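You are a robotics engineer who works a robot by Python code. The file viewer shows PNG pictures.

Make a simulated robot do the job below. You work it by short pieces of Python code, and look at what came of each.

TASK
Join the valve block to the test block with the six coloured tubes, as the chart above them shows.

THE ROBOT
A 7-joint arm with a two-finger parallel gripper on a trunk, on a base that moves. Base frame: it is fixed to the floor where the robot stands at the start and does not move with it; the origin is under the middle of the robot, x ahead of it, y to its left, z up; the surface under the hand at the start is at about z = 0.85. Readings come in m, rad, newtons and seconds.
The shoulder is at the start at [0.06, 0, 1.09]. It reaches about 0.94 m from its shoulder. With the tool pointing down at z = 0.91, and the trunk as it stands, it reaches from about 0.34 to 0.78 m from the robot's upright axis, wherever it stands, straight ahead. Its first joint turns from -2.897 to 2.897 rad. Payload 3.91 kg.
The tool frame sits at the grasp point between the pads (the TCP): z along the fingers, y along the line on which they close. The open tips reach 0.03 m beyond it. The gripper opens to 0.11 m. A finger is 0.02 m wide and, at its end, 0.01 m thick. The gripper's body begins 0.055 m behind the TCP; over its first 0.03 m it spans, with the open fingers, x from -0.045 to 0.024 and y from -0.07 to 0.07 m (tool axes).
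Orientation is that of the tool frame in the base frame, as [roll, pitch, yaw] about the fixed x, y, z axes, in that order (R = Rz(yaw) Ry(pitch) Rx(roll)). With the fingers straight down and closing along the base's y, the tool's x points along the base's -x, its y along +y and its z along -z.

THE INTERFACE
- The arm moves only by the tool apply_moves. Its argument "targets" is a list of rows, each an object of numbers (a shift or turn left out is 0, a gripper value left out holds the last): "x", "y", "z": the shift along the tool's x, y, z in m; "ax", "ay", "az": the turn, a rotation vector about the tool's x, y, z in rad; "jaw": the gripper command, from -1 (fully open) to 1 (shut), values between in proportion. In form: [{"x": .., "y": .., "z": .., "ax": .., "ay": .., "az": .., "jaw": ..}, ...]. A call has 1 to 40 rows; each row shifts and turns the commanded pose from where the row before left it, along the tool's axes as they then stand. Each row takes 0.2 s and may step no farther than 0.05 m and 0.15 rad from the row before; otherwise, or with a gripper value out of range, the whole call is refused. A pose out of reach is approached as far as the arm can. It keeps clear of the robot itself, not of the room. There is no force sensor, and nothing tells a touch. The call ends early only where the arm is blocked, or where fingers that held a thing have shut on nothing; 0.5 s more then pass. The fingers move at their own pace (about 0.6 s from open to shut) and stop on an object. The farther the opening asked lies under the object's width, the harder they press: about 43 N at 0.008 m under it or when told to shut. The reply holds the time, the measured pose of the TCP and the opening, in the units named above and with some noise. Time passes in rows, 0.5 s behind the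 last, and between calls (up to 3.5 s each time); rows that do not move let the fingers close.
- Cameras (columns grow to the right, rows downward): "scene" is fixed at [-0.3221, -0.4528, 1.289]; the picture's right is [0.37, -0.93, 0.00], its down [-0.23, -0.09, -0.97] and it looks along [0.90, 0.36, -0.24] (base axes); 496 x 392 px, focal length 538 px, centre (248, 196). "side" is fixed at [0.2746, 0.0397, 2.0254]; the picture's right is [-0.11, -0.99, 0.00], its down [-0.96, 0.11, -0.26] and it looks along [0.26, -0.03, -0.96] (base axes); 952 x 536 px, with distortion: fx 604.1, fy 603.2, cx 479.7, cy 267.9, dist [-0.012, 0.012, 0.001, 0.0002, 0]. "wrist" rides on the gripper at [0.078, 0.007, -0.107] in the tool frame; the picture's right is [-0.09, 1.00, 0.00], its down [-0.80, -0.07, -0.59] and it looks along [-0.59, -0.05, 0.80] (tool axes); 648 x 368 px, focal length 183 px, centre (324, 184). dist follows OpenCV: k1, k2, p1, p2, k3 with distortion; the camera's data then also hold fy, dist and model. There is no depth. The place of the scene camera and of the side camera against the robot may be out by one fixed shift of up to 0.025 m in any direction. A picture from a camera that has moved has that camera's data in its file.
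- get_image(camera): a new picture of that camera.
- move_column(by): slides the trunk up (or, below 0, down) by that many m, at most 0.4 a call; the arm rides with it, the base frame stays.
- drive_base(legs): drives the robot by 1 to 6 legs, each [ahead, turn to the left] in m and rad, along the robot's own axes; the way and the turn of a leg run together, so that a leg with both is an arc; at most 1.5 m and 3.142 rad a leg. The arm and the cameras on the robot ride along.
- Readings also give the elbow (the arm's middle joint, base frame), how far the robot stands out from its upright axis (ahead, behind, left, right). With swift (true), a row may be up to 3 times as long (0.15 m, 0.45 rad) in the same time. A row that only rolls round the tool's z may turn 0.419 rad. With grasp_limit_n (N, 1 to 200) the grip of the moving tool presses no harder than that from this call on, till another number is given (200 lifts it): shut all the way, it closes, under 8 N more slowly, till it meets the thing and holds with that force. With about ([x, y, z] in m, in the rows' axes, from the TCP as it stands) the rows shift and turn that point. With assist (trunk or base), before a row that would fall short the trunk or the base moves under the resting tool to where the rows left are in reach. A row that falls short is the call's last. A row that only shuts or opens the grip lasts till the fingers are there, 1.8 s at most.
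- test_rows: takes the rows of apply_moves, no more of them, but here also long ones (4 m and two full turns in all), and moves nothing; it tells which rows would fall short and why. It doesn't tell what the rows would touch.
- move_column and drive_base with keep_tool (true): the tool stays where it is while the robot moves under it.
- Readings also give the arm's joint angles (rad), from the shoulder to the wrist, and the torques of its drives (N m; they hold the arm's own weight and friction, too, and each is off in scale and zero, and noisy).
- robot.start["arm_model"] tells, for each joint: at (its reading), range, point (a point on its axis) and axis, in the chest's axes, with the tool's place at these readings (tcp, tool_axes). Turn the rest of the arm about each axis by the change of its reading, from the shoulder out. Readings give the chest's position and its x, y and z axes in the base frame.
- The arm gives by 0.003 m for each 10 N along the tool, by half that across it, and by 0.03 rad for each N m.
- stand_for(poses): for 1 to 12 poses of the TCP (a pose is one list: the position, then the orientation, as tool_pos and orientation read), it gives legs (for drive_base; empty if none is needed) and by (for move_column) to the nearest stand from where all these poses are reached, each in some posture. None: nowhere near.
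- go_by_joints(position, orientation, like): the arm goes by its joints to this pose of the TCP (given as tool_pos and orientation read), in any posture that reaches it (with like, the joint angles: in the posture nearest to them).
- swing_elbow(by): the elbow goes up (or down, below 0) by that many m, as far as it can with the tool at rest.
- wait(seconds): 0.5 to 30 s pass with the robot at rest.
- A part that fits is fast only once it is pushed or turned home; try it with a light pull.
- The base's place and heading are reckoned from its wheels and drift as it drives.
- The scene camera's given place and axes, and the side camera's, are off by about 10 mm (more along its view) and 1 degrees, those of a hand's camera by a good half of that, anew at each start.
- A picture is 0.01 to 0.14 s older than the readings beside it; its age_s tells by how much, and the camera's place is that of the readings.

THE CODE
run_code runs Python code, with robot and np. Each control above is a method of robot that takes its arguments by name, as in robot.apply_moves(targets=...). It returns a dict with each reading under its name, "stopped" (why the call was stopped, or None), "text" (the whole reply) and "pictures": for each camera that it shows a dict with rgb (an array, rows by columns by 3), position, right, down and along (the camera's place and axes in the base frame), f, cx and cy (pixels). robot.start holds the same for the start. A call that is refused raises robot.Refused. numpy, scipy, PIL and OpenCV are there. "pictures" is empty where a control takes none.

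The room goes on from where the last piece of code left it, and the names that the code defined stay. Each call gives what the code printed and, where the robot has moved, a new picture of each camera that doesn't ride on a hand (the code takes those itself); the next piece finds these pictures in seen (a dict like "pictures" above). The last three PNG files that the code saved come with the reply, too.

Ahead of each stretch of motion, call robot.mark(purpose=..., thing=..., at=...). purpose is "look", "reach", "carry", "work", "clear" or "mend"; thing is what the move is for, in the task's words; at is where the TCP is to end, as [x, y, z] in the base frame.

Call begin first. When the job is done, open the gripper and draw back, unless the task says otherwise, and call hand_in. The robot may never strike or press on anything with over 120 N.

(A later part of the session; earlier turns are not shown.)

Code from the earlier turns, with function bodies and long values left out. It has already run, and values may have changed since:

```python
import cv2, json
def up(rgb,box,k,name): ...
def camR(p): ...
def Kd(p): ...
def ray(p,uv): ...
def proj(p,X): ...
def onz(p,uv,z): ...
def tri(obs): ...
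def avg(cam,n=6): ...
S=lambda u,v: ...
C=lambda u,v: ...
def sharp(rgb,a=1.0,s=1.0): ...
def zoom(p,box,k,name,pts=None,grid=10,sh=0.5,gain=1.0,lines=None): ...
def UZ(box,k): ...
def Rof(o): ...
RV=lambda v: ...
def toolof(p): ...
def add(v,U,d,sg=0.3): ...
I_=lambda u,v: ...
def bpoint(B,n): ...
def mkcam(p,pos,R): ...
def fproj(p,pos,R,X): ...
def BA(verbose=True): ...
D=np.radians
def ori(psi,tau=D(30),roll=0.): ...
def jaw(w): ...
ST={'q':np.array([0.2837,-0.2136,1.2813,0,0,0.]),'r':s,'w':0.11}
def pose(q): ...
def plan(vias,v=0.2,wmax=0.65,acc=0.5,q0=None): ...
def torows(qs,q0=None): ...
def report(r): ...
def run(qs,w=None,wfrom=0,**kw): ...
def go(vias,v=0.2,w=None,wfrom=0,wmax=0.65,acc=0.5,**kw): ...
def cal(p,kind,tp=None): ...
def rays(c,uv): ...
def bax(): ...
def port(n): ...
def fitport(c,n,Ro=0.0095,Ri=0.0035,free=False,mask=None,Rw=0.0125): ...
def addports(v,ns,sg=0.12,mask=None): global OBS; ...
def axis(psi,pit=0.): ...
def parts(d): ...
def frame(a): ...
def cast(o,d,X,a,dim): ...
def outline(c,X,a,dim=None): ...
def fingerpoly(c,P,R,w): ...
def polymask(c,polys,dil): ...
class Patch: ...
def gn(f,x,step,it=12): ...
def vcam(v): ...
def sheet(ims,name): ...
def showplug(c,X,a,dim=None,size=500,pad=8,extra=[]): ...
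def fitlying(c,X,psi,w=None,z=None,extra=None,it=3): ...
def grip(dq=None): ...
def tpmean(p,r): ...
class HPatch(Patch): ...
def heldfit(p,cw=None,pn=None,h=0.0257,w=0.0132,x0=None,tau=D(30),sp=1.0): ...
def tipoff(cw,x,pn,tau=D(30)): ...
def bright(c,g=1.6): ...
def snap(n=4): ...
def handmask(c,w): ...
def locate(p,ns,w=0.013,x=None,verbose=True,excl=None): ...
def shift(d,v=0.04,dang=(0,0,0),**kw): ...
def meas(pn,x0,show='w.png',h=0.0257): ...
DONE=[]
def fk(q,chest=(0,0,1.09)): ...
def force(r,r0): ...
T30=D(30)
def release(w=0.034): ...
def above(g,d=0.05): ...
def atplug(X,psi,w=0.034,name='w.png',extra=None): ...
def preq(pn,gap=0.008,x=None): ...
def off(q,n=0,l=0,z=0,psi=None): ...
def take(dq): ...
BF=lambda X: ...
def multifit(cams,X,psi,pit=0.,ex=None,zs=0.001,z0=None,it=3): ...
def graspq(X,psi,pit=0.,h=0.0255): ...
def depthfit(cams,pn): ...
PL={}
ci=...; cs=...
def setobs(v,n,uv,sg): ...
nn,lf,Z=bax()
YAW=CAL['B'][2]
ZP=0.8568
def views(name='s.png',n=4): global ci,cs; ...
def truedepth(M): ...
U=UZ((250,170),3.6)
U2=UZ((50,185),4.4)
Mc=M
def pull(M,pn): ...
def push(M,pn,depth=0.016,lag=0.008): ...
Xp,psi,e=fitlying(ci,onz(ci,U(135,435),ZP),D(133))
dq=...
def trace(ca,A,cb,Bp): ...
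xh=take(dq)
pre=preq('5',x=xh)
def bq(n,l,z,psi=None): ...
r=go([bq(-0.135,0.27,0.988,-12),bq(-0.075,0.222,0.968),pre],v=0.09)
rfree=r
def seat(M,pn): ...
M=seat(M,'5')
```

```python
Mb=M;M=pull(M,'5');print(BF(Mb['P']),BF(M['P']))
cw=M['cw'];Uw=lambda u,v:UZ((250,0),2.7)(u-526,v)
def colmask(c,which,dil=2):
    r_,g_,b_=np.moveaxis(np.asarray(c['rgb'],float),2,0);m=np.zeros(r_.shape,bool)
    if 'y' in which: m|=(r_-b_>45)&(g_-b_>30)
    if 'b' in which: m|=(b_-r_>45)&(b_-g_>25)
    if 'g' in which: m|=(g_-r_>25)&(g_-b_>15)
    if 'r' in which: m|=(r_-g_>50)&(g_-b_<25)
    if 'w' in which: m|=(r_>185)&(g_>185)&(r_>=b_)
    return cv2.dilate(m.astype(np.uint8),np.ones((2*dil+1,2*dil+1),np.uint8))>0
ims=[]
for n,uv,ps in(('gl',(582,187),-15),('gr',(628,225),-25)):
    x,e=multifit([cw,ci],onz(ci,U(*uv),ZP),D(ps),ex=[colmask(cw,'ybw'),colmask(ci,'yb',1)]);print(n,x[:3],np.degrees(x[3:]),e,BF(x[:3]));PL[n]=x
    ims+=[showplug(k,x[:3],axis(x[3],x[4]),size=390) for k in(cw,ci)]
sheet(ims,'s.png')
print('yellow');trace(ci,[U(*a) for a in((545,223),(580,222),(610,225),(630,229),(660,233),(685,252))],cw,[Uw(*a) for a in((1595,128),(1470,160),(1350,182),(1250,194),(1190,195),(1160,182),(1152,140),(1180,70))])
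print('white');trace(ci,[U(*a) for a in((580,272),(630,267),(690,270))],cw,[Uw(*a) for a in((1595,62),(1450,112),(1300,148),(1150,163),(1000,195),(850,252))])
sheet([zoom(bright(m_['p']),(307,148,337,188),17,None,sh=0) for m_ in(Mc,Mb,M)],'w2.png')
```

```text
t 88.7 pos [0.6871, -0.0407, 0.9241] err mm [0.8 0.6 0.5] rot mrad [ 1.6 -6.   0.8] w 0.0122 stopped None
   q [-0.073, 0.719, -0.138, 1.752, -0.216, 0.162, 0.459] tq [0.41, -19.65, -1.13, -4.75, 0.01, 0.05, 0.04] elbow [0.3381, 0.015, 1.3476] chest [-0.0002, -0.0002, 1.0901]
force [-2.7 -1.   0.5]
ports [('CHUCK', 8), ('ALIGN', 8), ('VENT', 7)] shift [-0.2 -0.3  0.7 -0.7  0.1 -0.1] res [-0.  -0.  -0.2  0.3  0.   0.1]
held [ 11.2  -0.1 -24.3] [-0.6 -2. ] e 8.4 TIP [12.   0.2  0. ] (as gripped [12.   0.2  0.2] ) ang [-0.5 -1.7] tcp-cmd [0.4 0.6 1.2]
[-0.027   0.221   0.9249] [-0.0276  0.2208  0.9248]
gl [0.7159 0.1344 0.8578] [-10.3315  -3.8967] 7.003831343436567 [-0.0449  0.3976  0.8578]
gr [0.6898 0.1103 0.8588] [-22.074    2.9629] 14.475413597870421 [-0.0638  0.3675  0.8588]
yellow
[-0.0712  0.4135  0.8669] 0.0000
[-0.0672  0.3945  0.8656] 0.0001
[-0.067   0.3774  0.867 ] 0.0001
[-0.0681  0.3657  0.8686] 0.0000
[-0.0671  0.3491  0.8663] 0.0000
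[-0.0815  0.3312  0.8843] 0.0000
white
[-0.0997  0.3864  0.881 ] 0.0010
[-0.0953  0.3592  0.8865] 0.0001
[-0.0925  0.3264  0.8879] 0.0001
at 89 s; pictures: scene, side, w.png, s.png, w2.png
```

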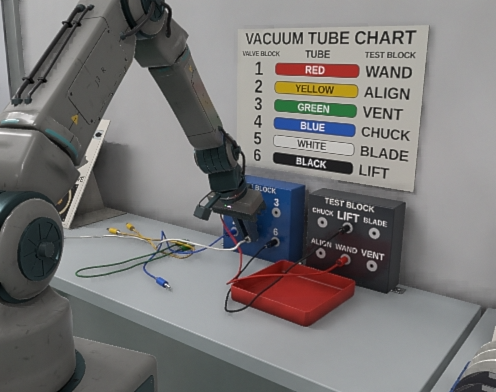

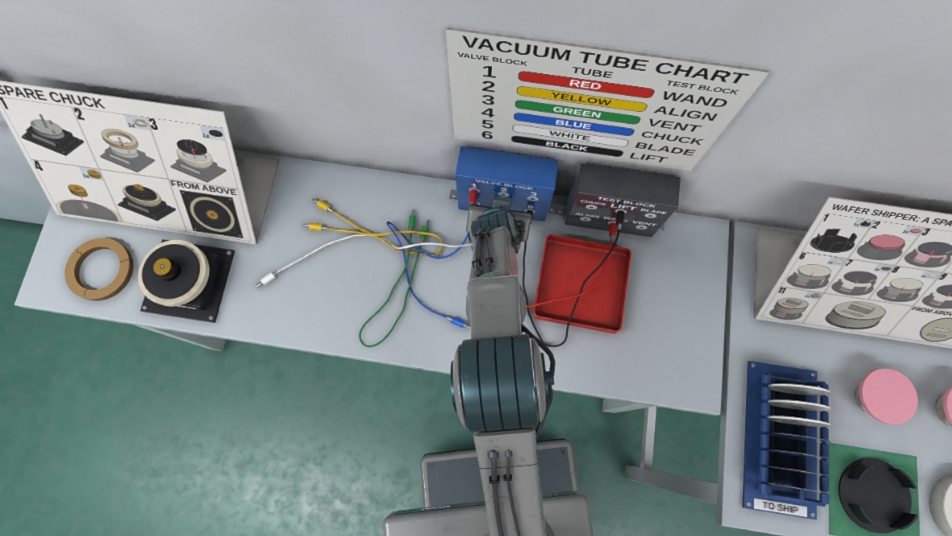

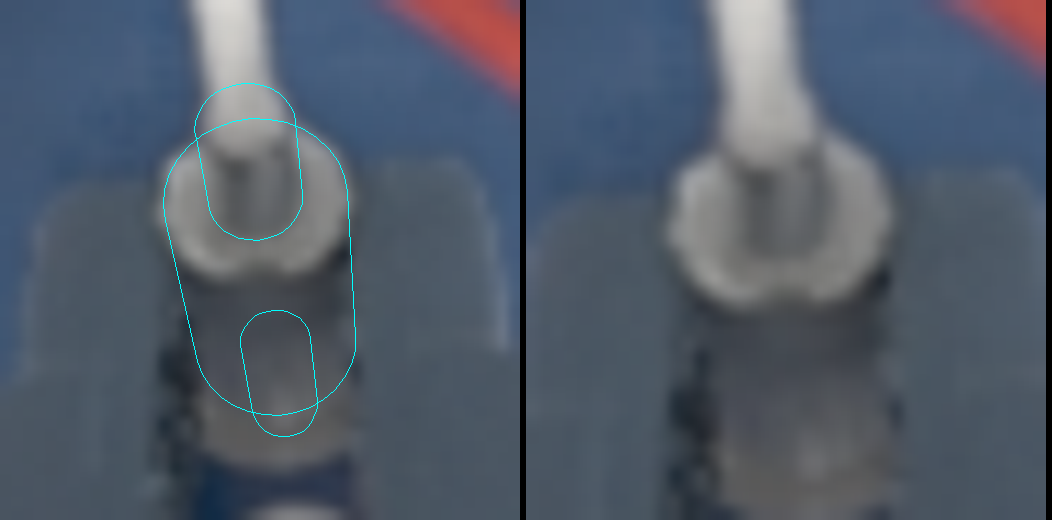

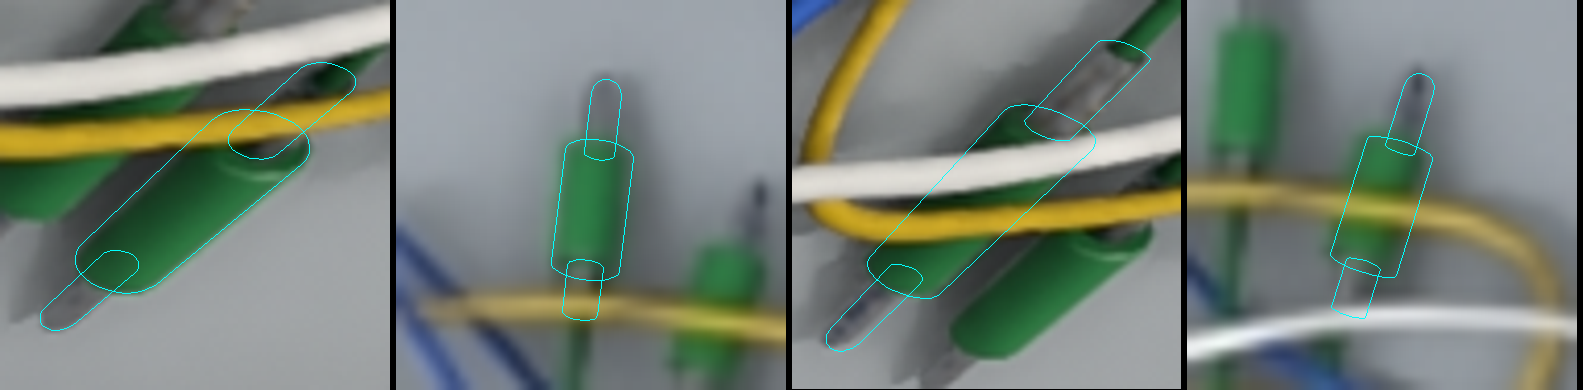

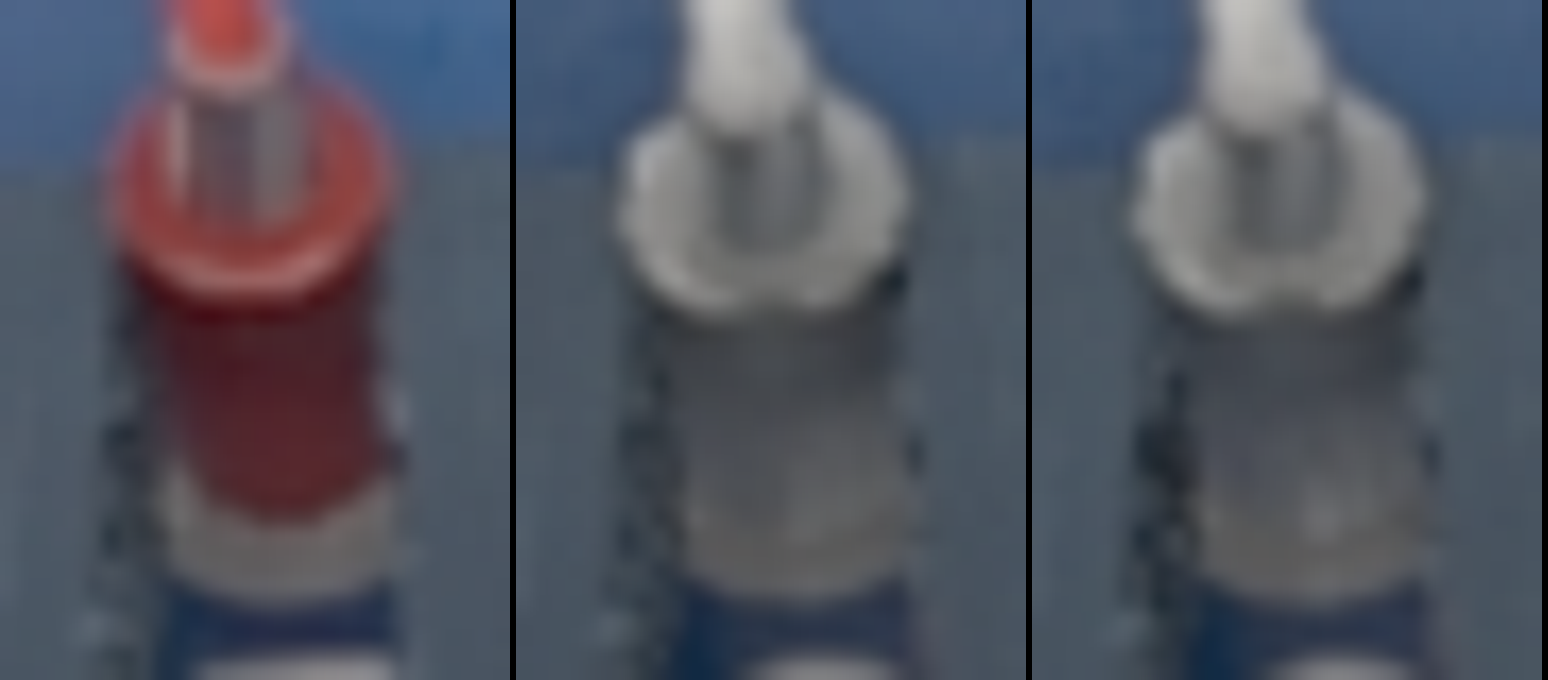

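```python
x=PL['gr'];Xp=np.r_[x[:2],0.8575];psi=x[3];g=graspq(Xp,psi);q=ST['q']
fw=lambda g,a,z:np.r_[g[:3]+axis(g[3])*a+Z*z,g[3:]]
path=[off(q,-0.022,0,0.032),bq(-0.105,0.27,0.978),fw(g,0.012,0.055),fw(g,0.021,0.012),fw(g,0.019,0.003)]
qs=plan(path,v=0.12);qs+=plan([g],v=0.04,acc=0.2,q0=qs[-1]);t_=robot.test_rows(targets=torows(qs))['text'];print(len(qs),t_)
if t_.startswith('every'):
    DONE.append('5');release(0.024)
    ST['thing']='green tube';robot.mark(purpose='reach',thing='green tube',at=g[:3].tolist())
    r=run(qs);p=snap();c=cal(p,'wrist',p['tp']);dq=atplug(Xp,psi,0.024,extra=colmask(c,'yw'));views()
```

```text
19 every row is in reach
t 89.3 pos [0.6845, -0.0412, 0.9238] err mm [-1.8  0.1  0.2] rot mrad [-3.6 -1.5  2.2] w 0.0243 stopped None
   q [-0.077, 0.721, -0.14, 1.752, -0.216, 0.169, 0.459] tq [-0.11, -21.53, -0.9, -6.49, 0.07, -0.41, -0.01] elbow [0.3399, 0.0173, 1.3522] chest [-0.0004, -0.0002, 1.0901]
t 93.5 pos [0.6757, 0.1164, 0.8832] err mm [-1.1  0.9  1. ] rot mrad [-1.4  0.1 -3.1] w 0.0243 stopped None
   q [-0.578, 0.869, -0.407, 1.681, -0.183, 0.243, 0.925] tq [0.17, -21.94, -2.93, -5.64, -0.06, -0.24, -0.06] elbow [0.3304, 0.1565, 1.3098] chest [-0.0005, -0.0001, 1.0899]
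plug [0.6877 0.1123 0.8575] -22.0 deg e 23.5 corr(a,l,z) mm [-1.6  0.5 -0.5] dpsi 0.5
at 94 s; pictures: scene, side, w.png, s.png, s2.png
```

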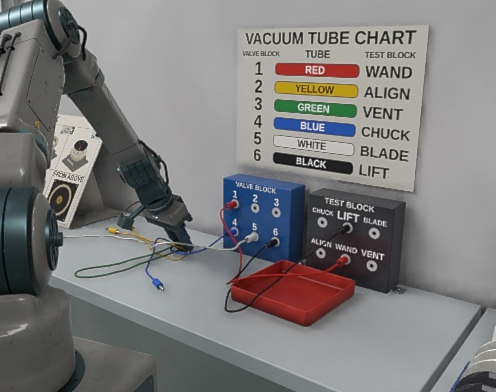

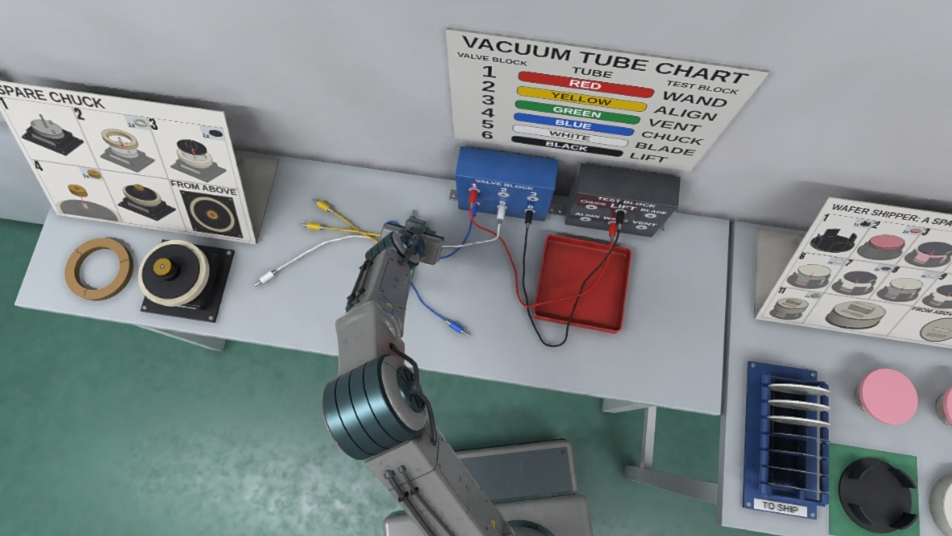

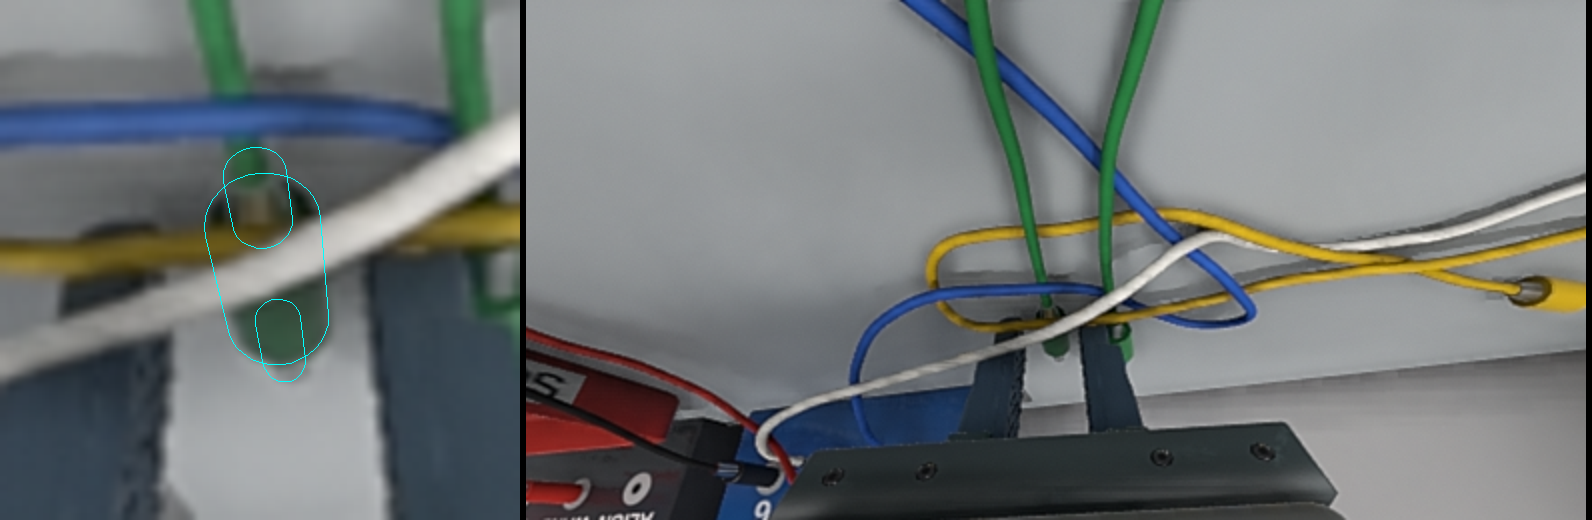

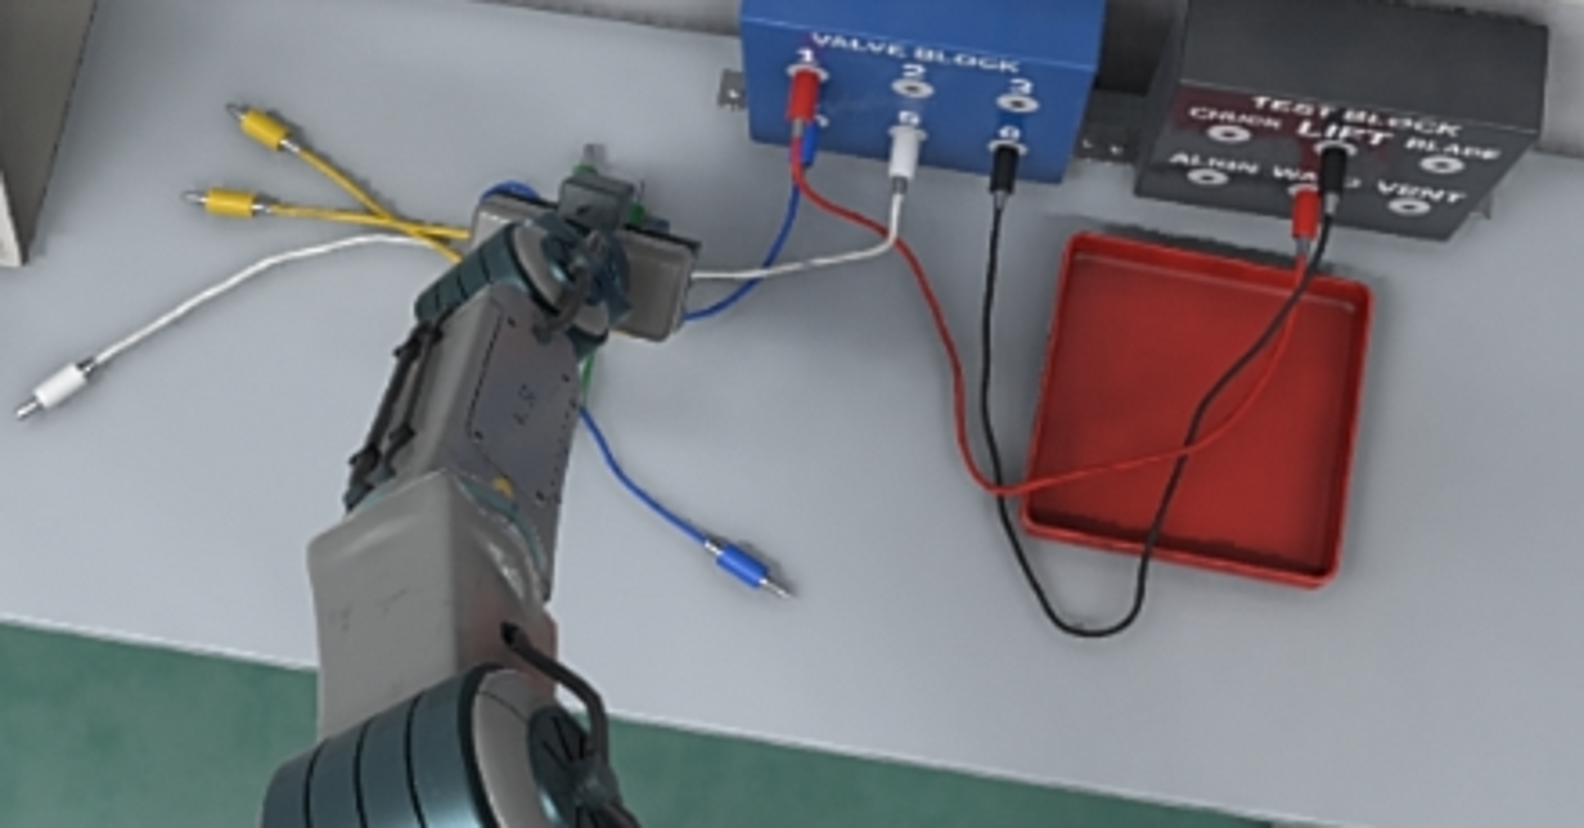

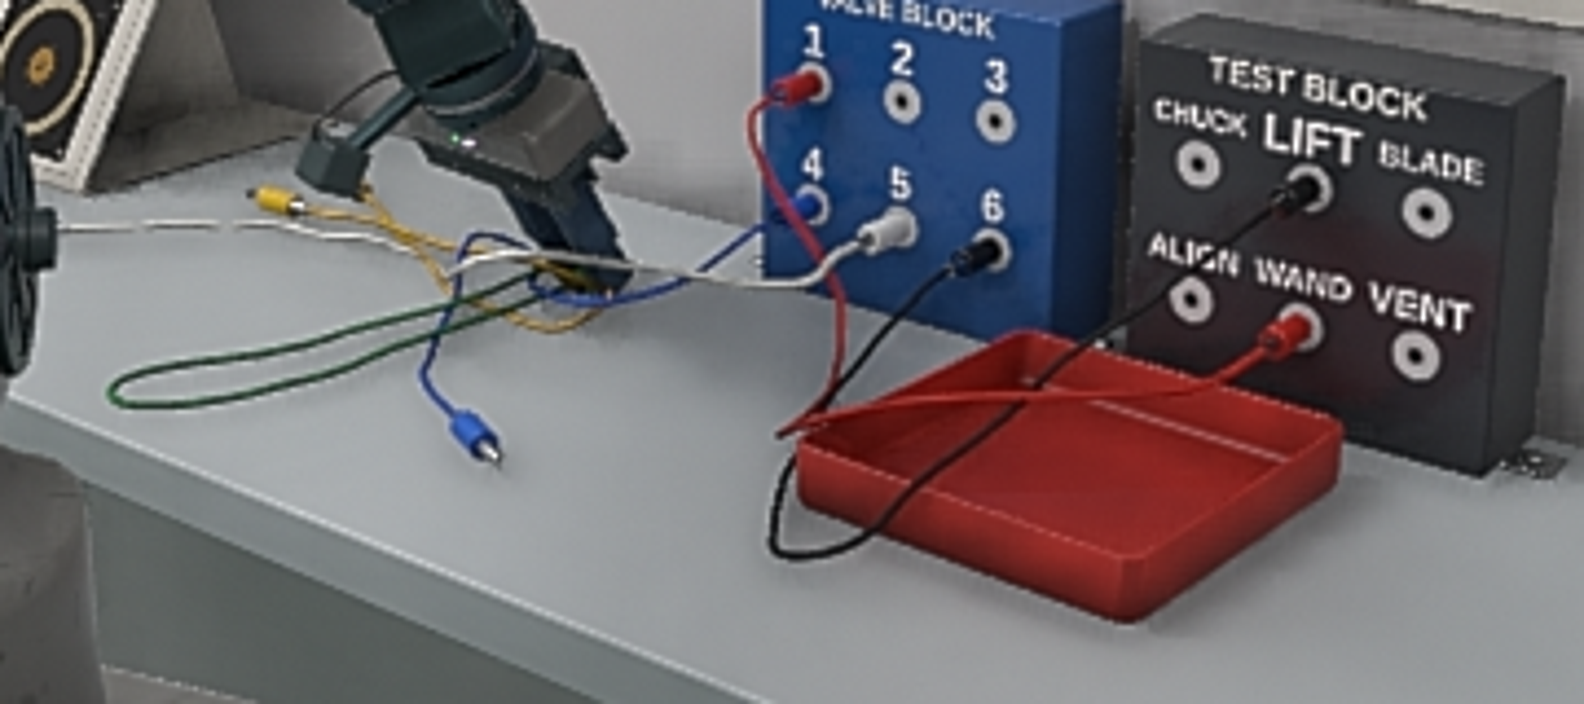

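```python
r=grip(np.r_[frame(axis(psi))@[-0.0015,0.0004,-0.0004],0]);assert 0.0105<r['width']<0.0135
pg=snap();xh=np.array([0.014,-0.0002,-0.0247,0,0])
pre=preq('3',x=xh);q=ST['q']
robot.mark(purpose='carry',thing='green tube',at=pre[:3].tolist())
v1=off(q,0.008,-0.003,0.06);v1[4]=D(45);v2=bq(-0.08,0.315,1.005,-22);v2[4]=D(48)
print(robot.test_rows(targets=torows(plan([v1,v2],v=0.07)))['text'])
r=go([v1,v2],v=0.07);views();p=snap()
sheet([zoom(bright(pg),(302,143,342,183),10,None,sh=0),zoom(p,(100,0,648,220),2.1,None)],'w.png')
```

```text
t 94.6 pos [0.6737, 0.1169, 0.8824] err mm [-1.9  0.4  0.6] rot mrad [-1.4  0.1 -2.1] w 0.0121 stopped None
   q [-0.581, 0.869, -0.408, 1.684, -0.183, 0.243, 0.927] tq [-0.03, -21.24, -3.07, -5.5, -0.05, -0.3, -0.05] elbow [0.3284, 0.1592, 1.3067] chest [-0.0004, -0.0001, 1.0899]
every row is in reach
t 97.6 pos [0.6599, 0.0644, 1.0055] err mm [-0.7  0.7  0.5] rot mrad [ 0.1 -2.5 -6.4] w 0.0121 stopped None
   q [-0.925, 0.74, -0.881, 1.936, -0.216, 0.01, 0.995] tq [-0.14, -17.4, -5.51, -5.38, 0.06, -0.45, -0.05] elbow [0.2492, 0.1994, 1.354] chest [-0.0005, 0.0, 1.0899]
at 100 s; pictures: scene, side, s.png, s2.png, w.png
```

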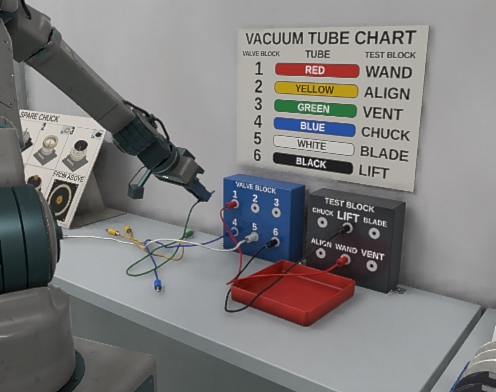

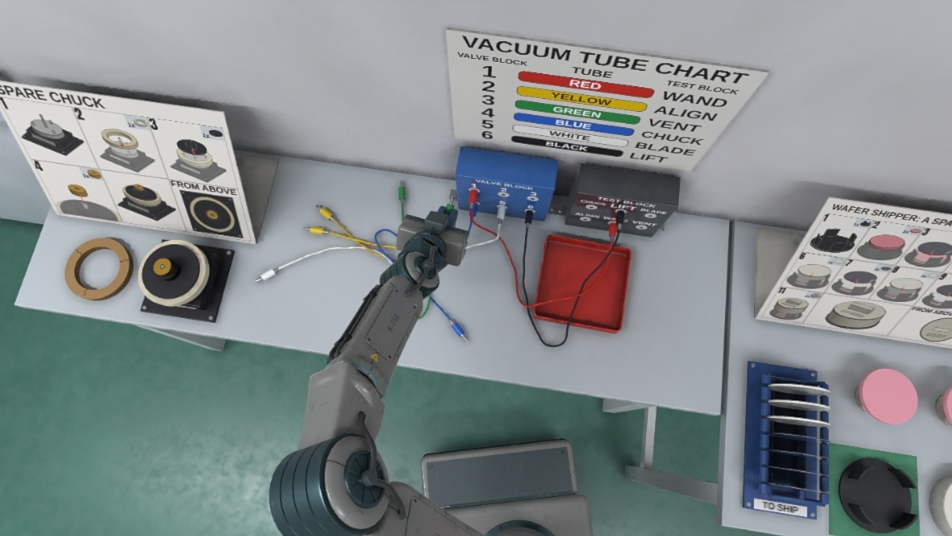

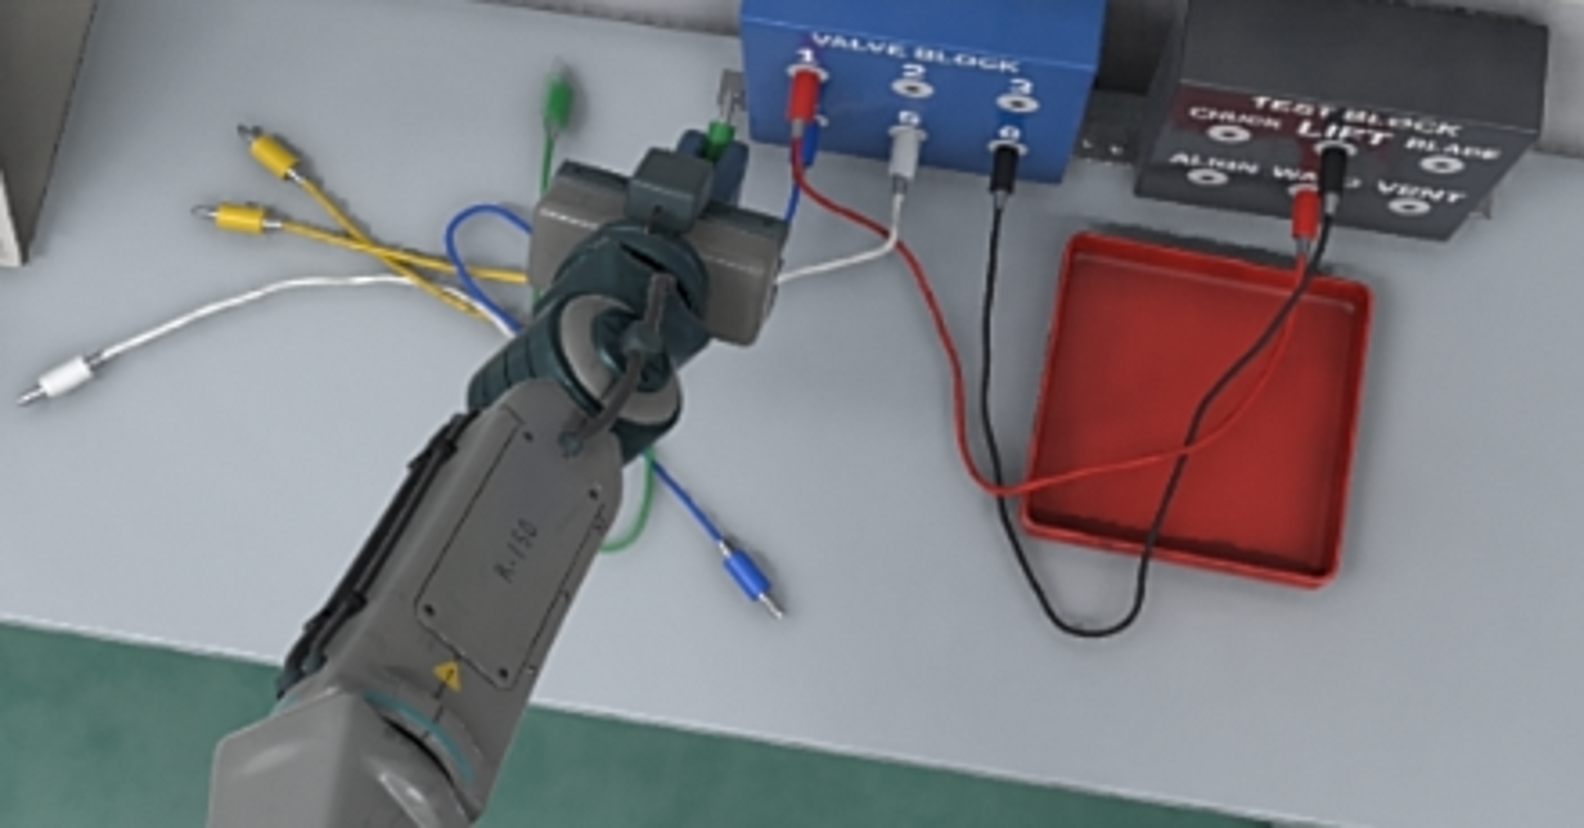

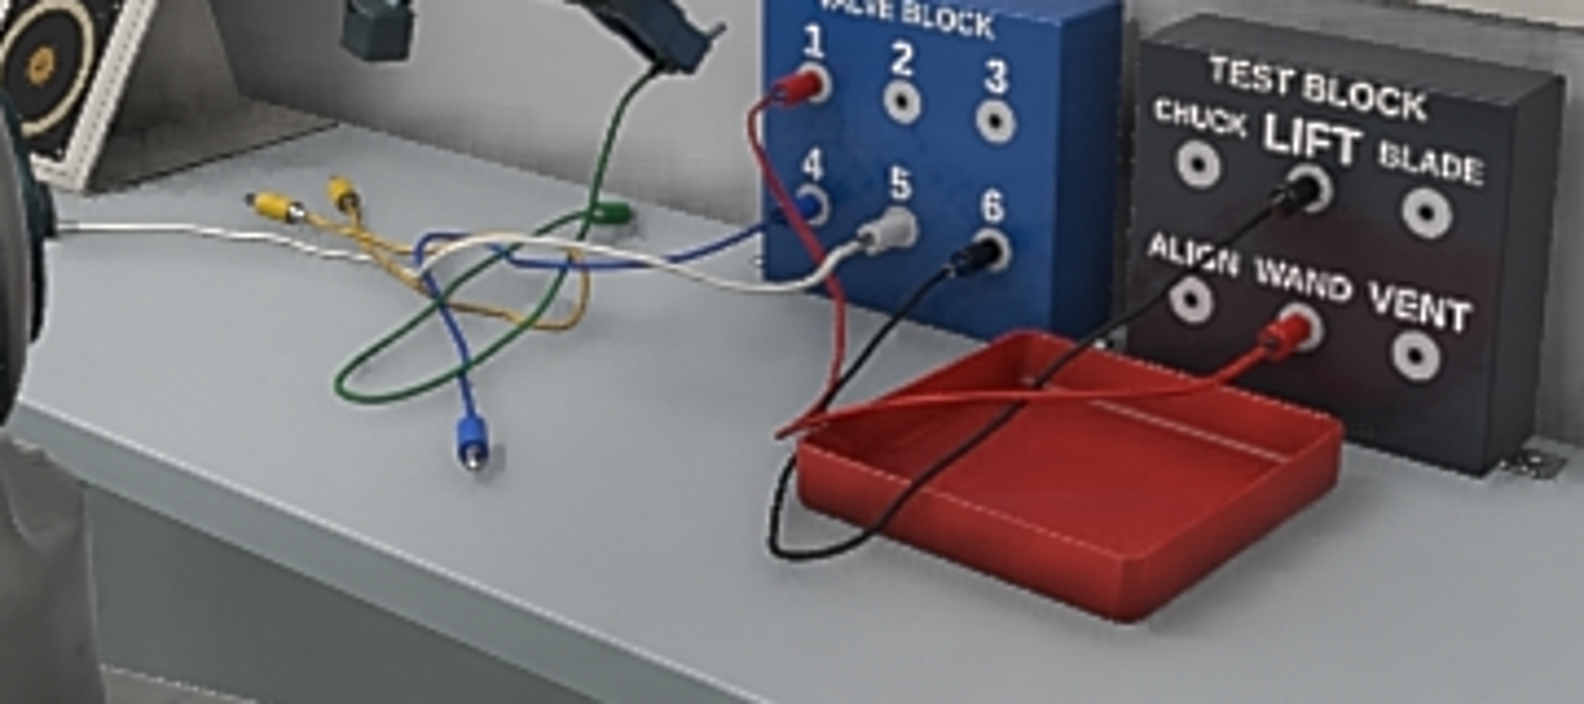

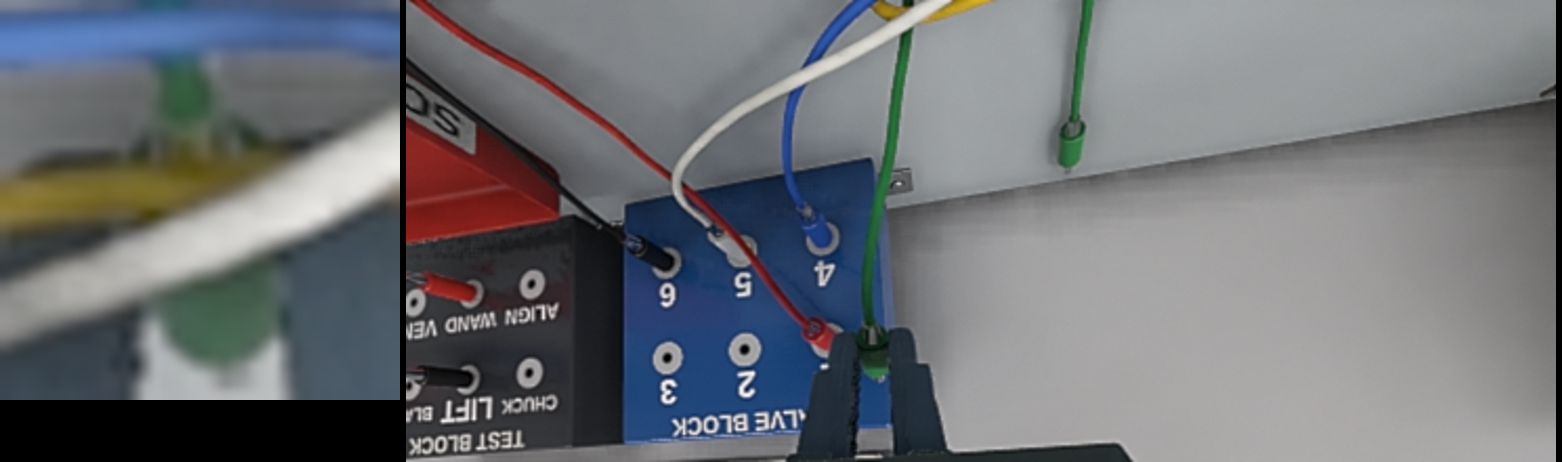

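```python
xh,e,_=heldfit(p);print(xh[:3]*1000,np.degrees(xh[3:]),e)
pre=preq('3',x=xh);v1=bq(-0.08,0.235,1.012,-18);v1[4]=D(38);v2=bq(-0.068,0.178,0.997);v2[4]=D(31)
r=go([v1,v2,pre],v=0.075);rfree=r
M=meas('3',xh);views()
```

```text
[ 15.3467   0.0619 -25.0175] [0.0434 0.7033] 8.915016007656408
t 102.8 pos [0.6484, -0.0892, 0.9907] err mm [-0.8 -0.8  0.9] rot mrad [ 2.4 -3.1 -2.2] w 0.0121 stopped None
   q [0.134, 0.532, 0.009, 1.859, -0.305, 0.239, 0.415] tq [0.32, -19.15, 0.04, -6.46, -0.11, -0.62, -0.06] elbow [0.2852, -0.0279, 1.3965] chest [-0.0005, -0.0001, 1.0899]
ports [('2', 6), ('CHUCK', 6), ('BLADE', 5), ('ALIGN', 9), ('VENT', 6)] shift [0.3 0.4 0.4 0.1 0.  0.1] res [ 0.1  0.2  0.3  0.  -0.1  0.2 -0.2 -0.3  0.1  0. ]
held [ 16.    0.  -25.6] [ 0.6 -0.4] e 13.4 TIP [-7.8  0.4  0.4] (as gripped [-8.5  0.2  1.5] ) ang [ 0.5 -0.2] tcp-cmd [-0.6  0.2  1. ]
at 103 s; pictures: scene, side, w.png, s.png, s2.png
```

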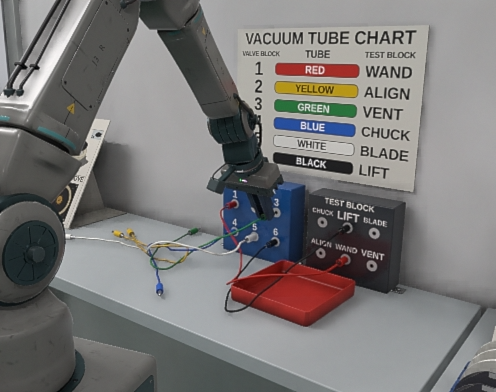

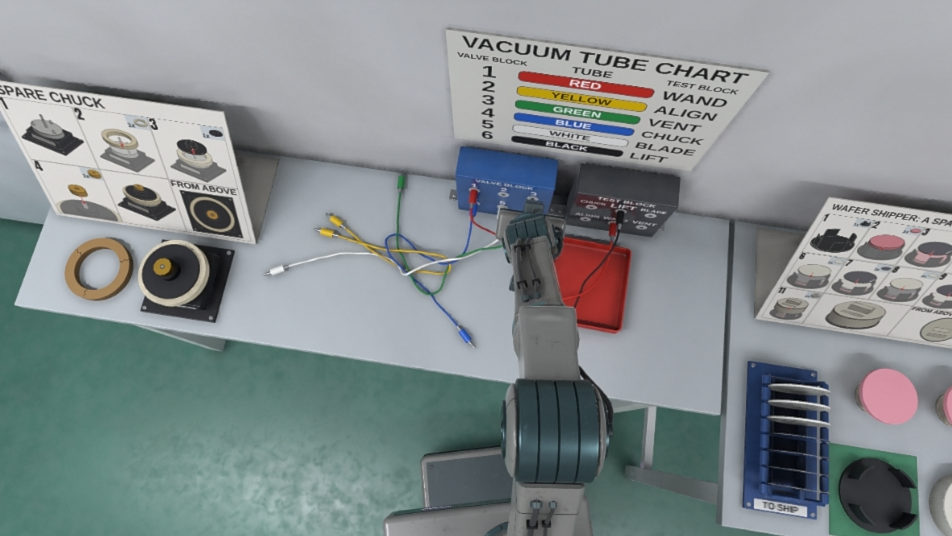

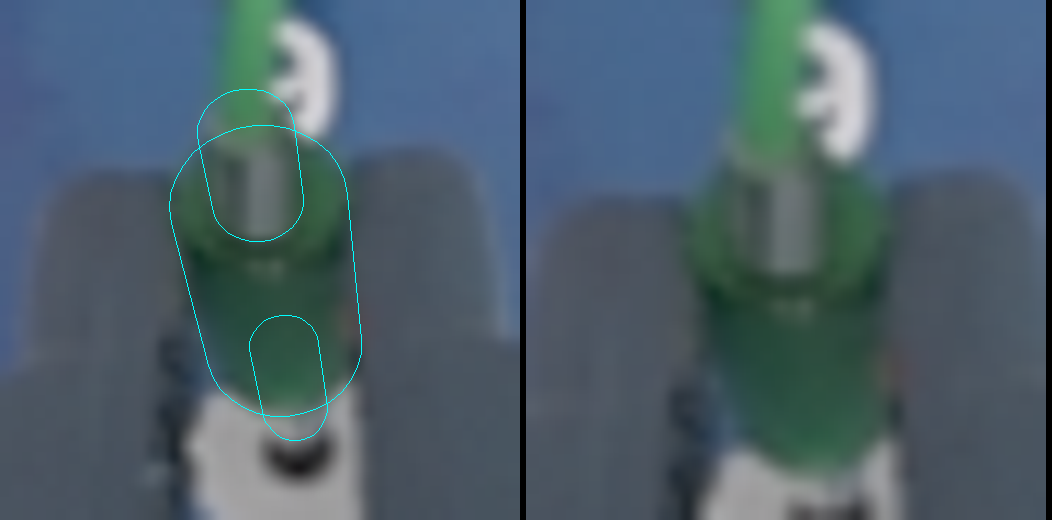

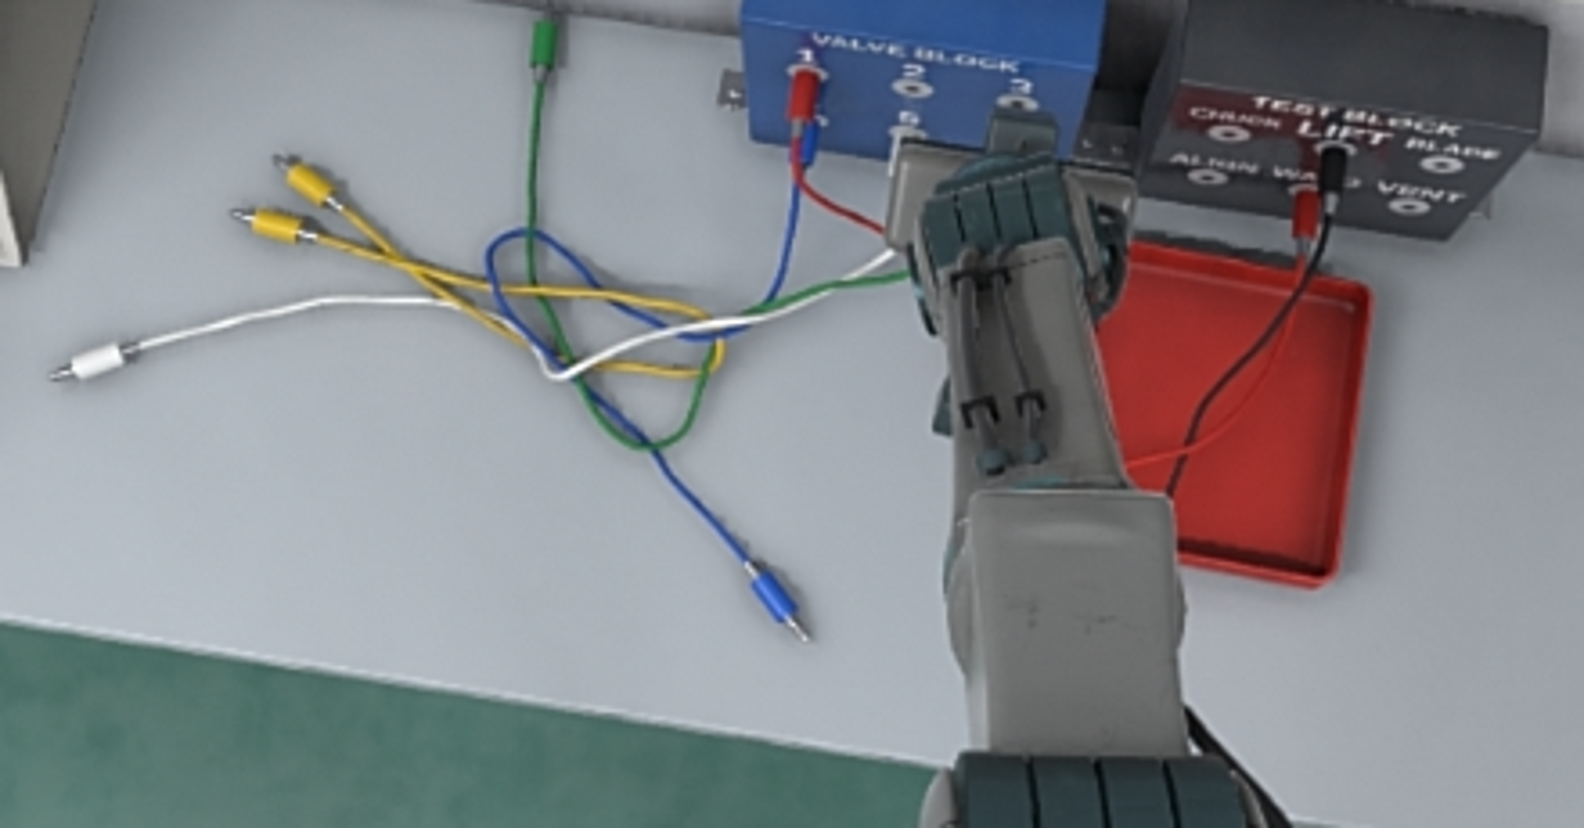

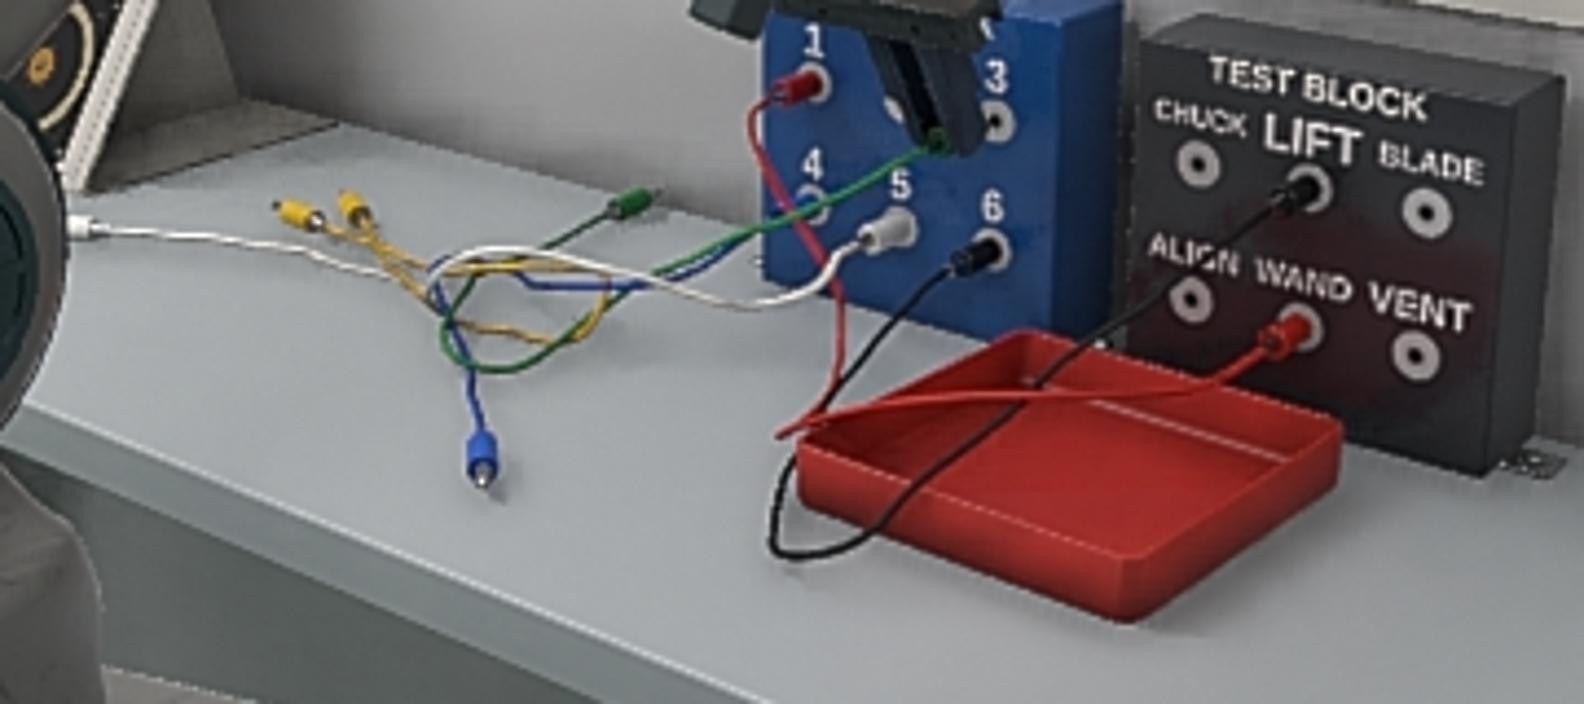

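```python
M=seat(M,'3');views(n=6)
zoom(ci,(300,165,520,355),6,'s.png');zoom(cs,(100,195,260,305),9,'s2.png')
sheet([zoom(bright(M['p']),(302,143,342,183),13,None,sh=0),zoom(M['p'],(250,0,648,200),2.7,None)],'w.png')
```

```text
t 104.5 pos [0.6693, -0.0945, 0.99] err mm [-10.8   2.6   0.9] rot mrad [ 5.4 18.  -1.7] w 0.0121 stopped None
   q [0.161, 0.586, 0.038, 1.756, -0.291, 0.298, 0.387] tq [1.87, -20.66, -0.63, -15.33, -0.43, -4.6, -0.15] elbow [0.2978, -0.0382, 1.3863] chest [-0.0031, 0.0001, 1.0883]
force [22.1  0.5 -1.6]
ports [('2', 5), ('CHUCK', 6), ('BLADE', 5), ('ALIGN', 9), ('VENT', 7)] shift [ 0.5 -0.   0.5  0.  -0.2  0.4] res [ 0.   0.1 -0.1 -0.1  0.1  0.1 -0.   0.   0.1  0.1]
held [ 14.8   0.1 -24.9] [ 0.  -0.9] e 4.9 TIP [13.5  0.   0.7] (as gripped [14.8  0.2  0.2] ) ang [-0.1 -1.2] tcp-cmd [-9.8  0.5  2. ]
depth on axis 15.7
t 105.6 pos [0.6689, -0.0943, 0.9895] err mm [ 0.2 -0.3  0.4] rot mrad [-3.  -5.8 -4.8] w 0.0121 stopped None
   q [0.143, 0.574, 0.017, 1.78, -0.298, 0.272, 0.401] tq [0.58, -19.07, 0.78, -5.23, 0.07, 0.26, -0.08] elbow [0.2946, -0.0331, 1.387] chest [0.0024, 0.0, 1.089]
force [-4.8 -0.1  1.2]
ports [('2', 6), ('CHUCK', 6), ('BLADE', 5), ('ALIGN', 8), ('VENT', 7)] shift [ 0.9  0.   1.1 -0.1 -0.2  0.6] res [ 0.1  0.2  0.1  0.   0.3  0.1 -0.2  0.  -0.   0.1]
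held [ 14.7   0.1 -24.9] [ 0.2 -0.8] e 5.1 TIP [13.4  0.1  0.8] (as gripped [13.4  0.   0.8] ) ang [-0.1 -0.4] tcp-cmd [1.6 0.6 1.5]
depth on axis 15.7
at 106 s; pictures: scene, side, s.png, s2.png, w.png
```

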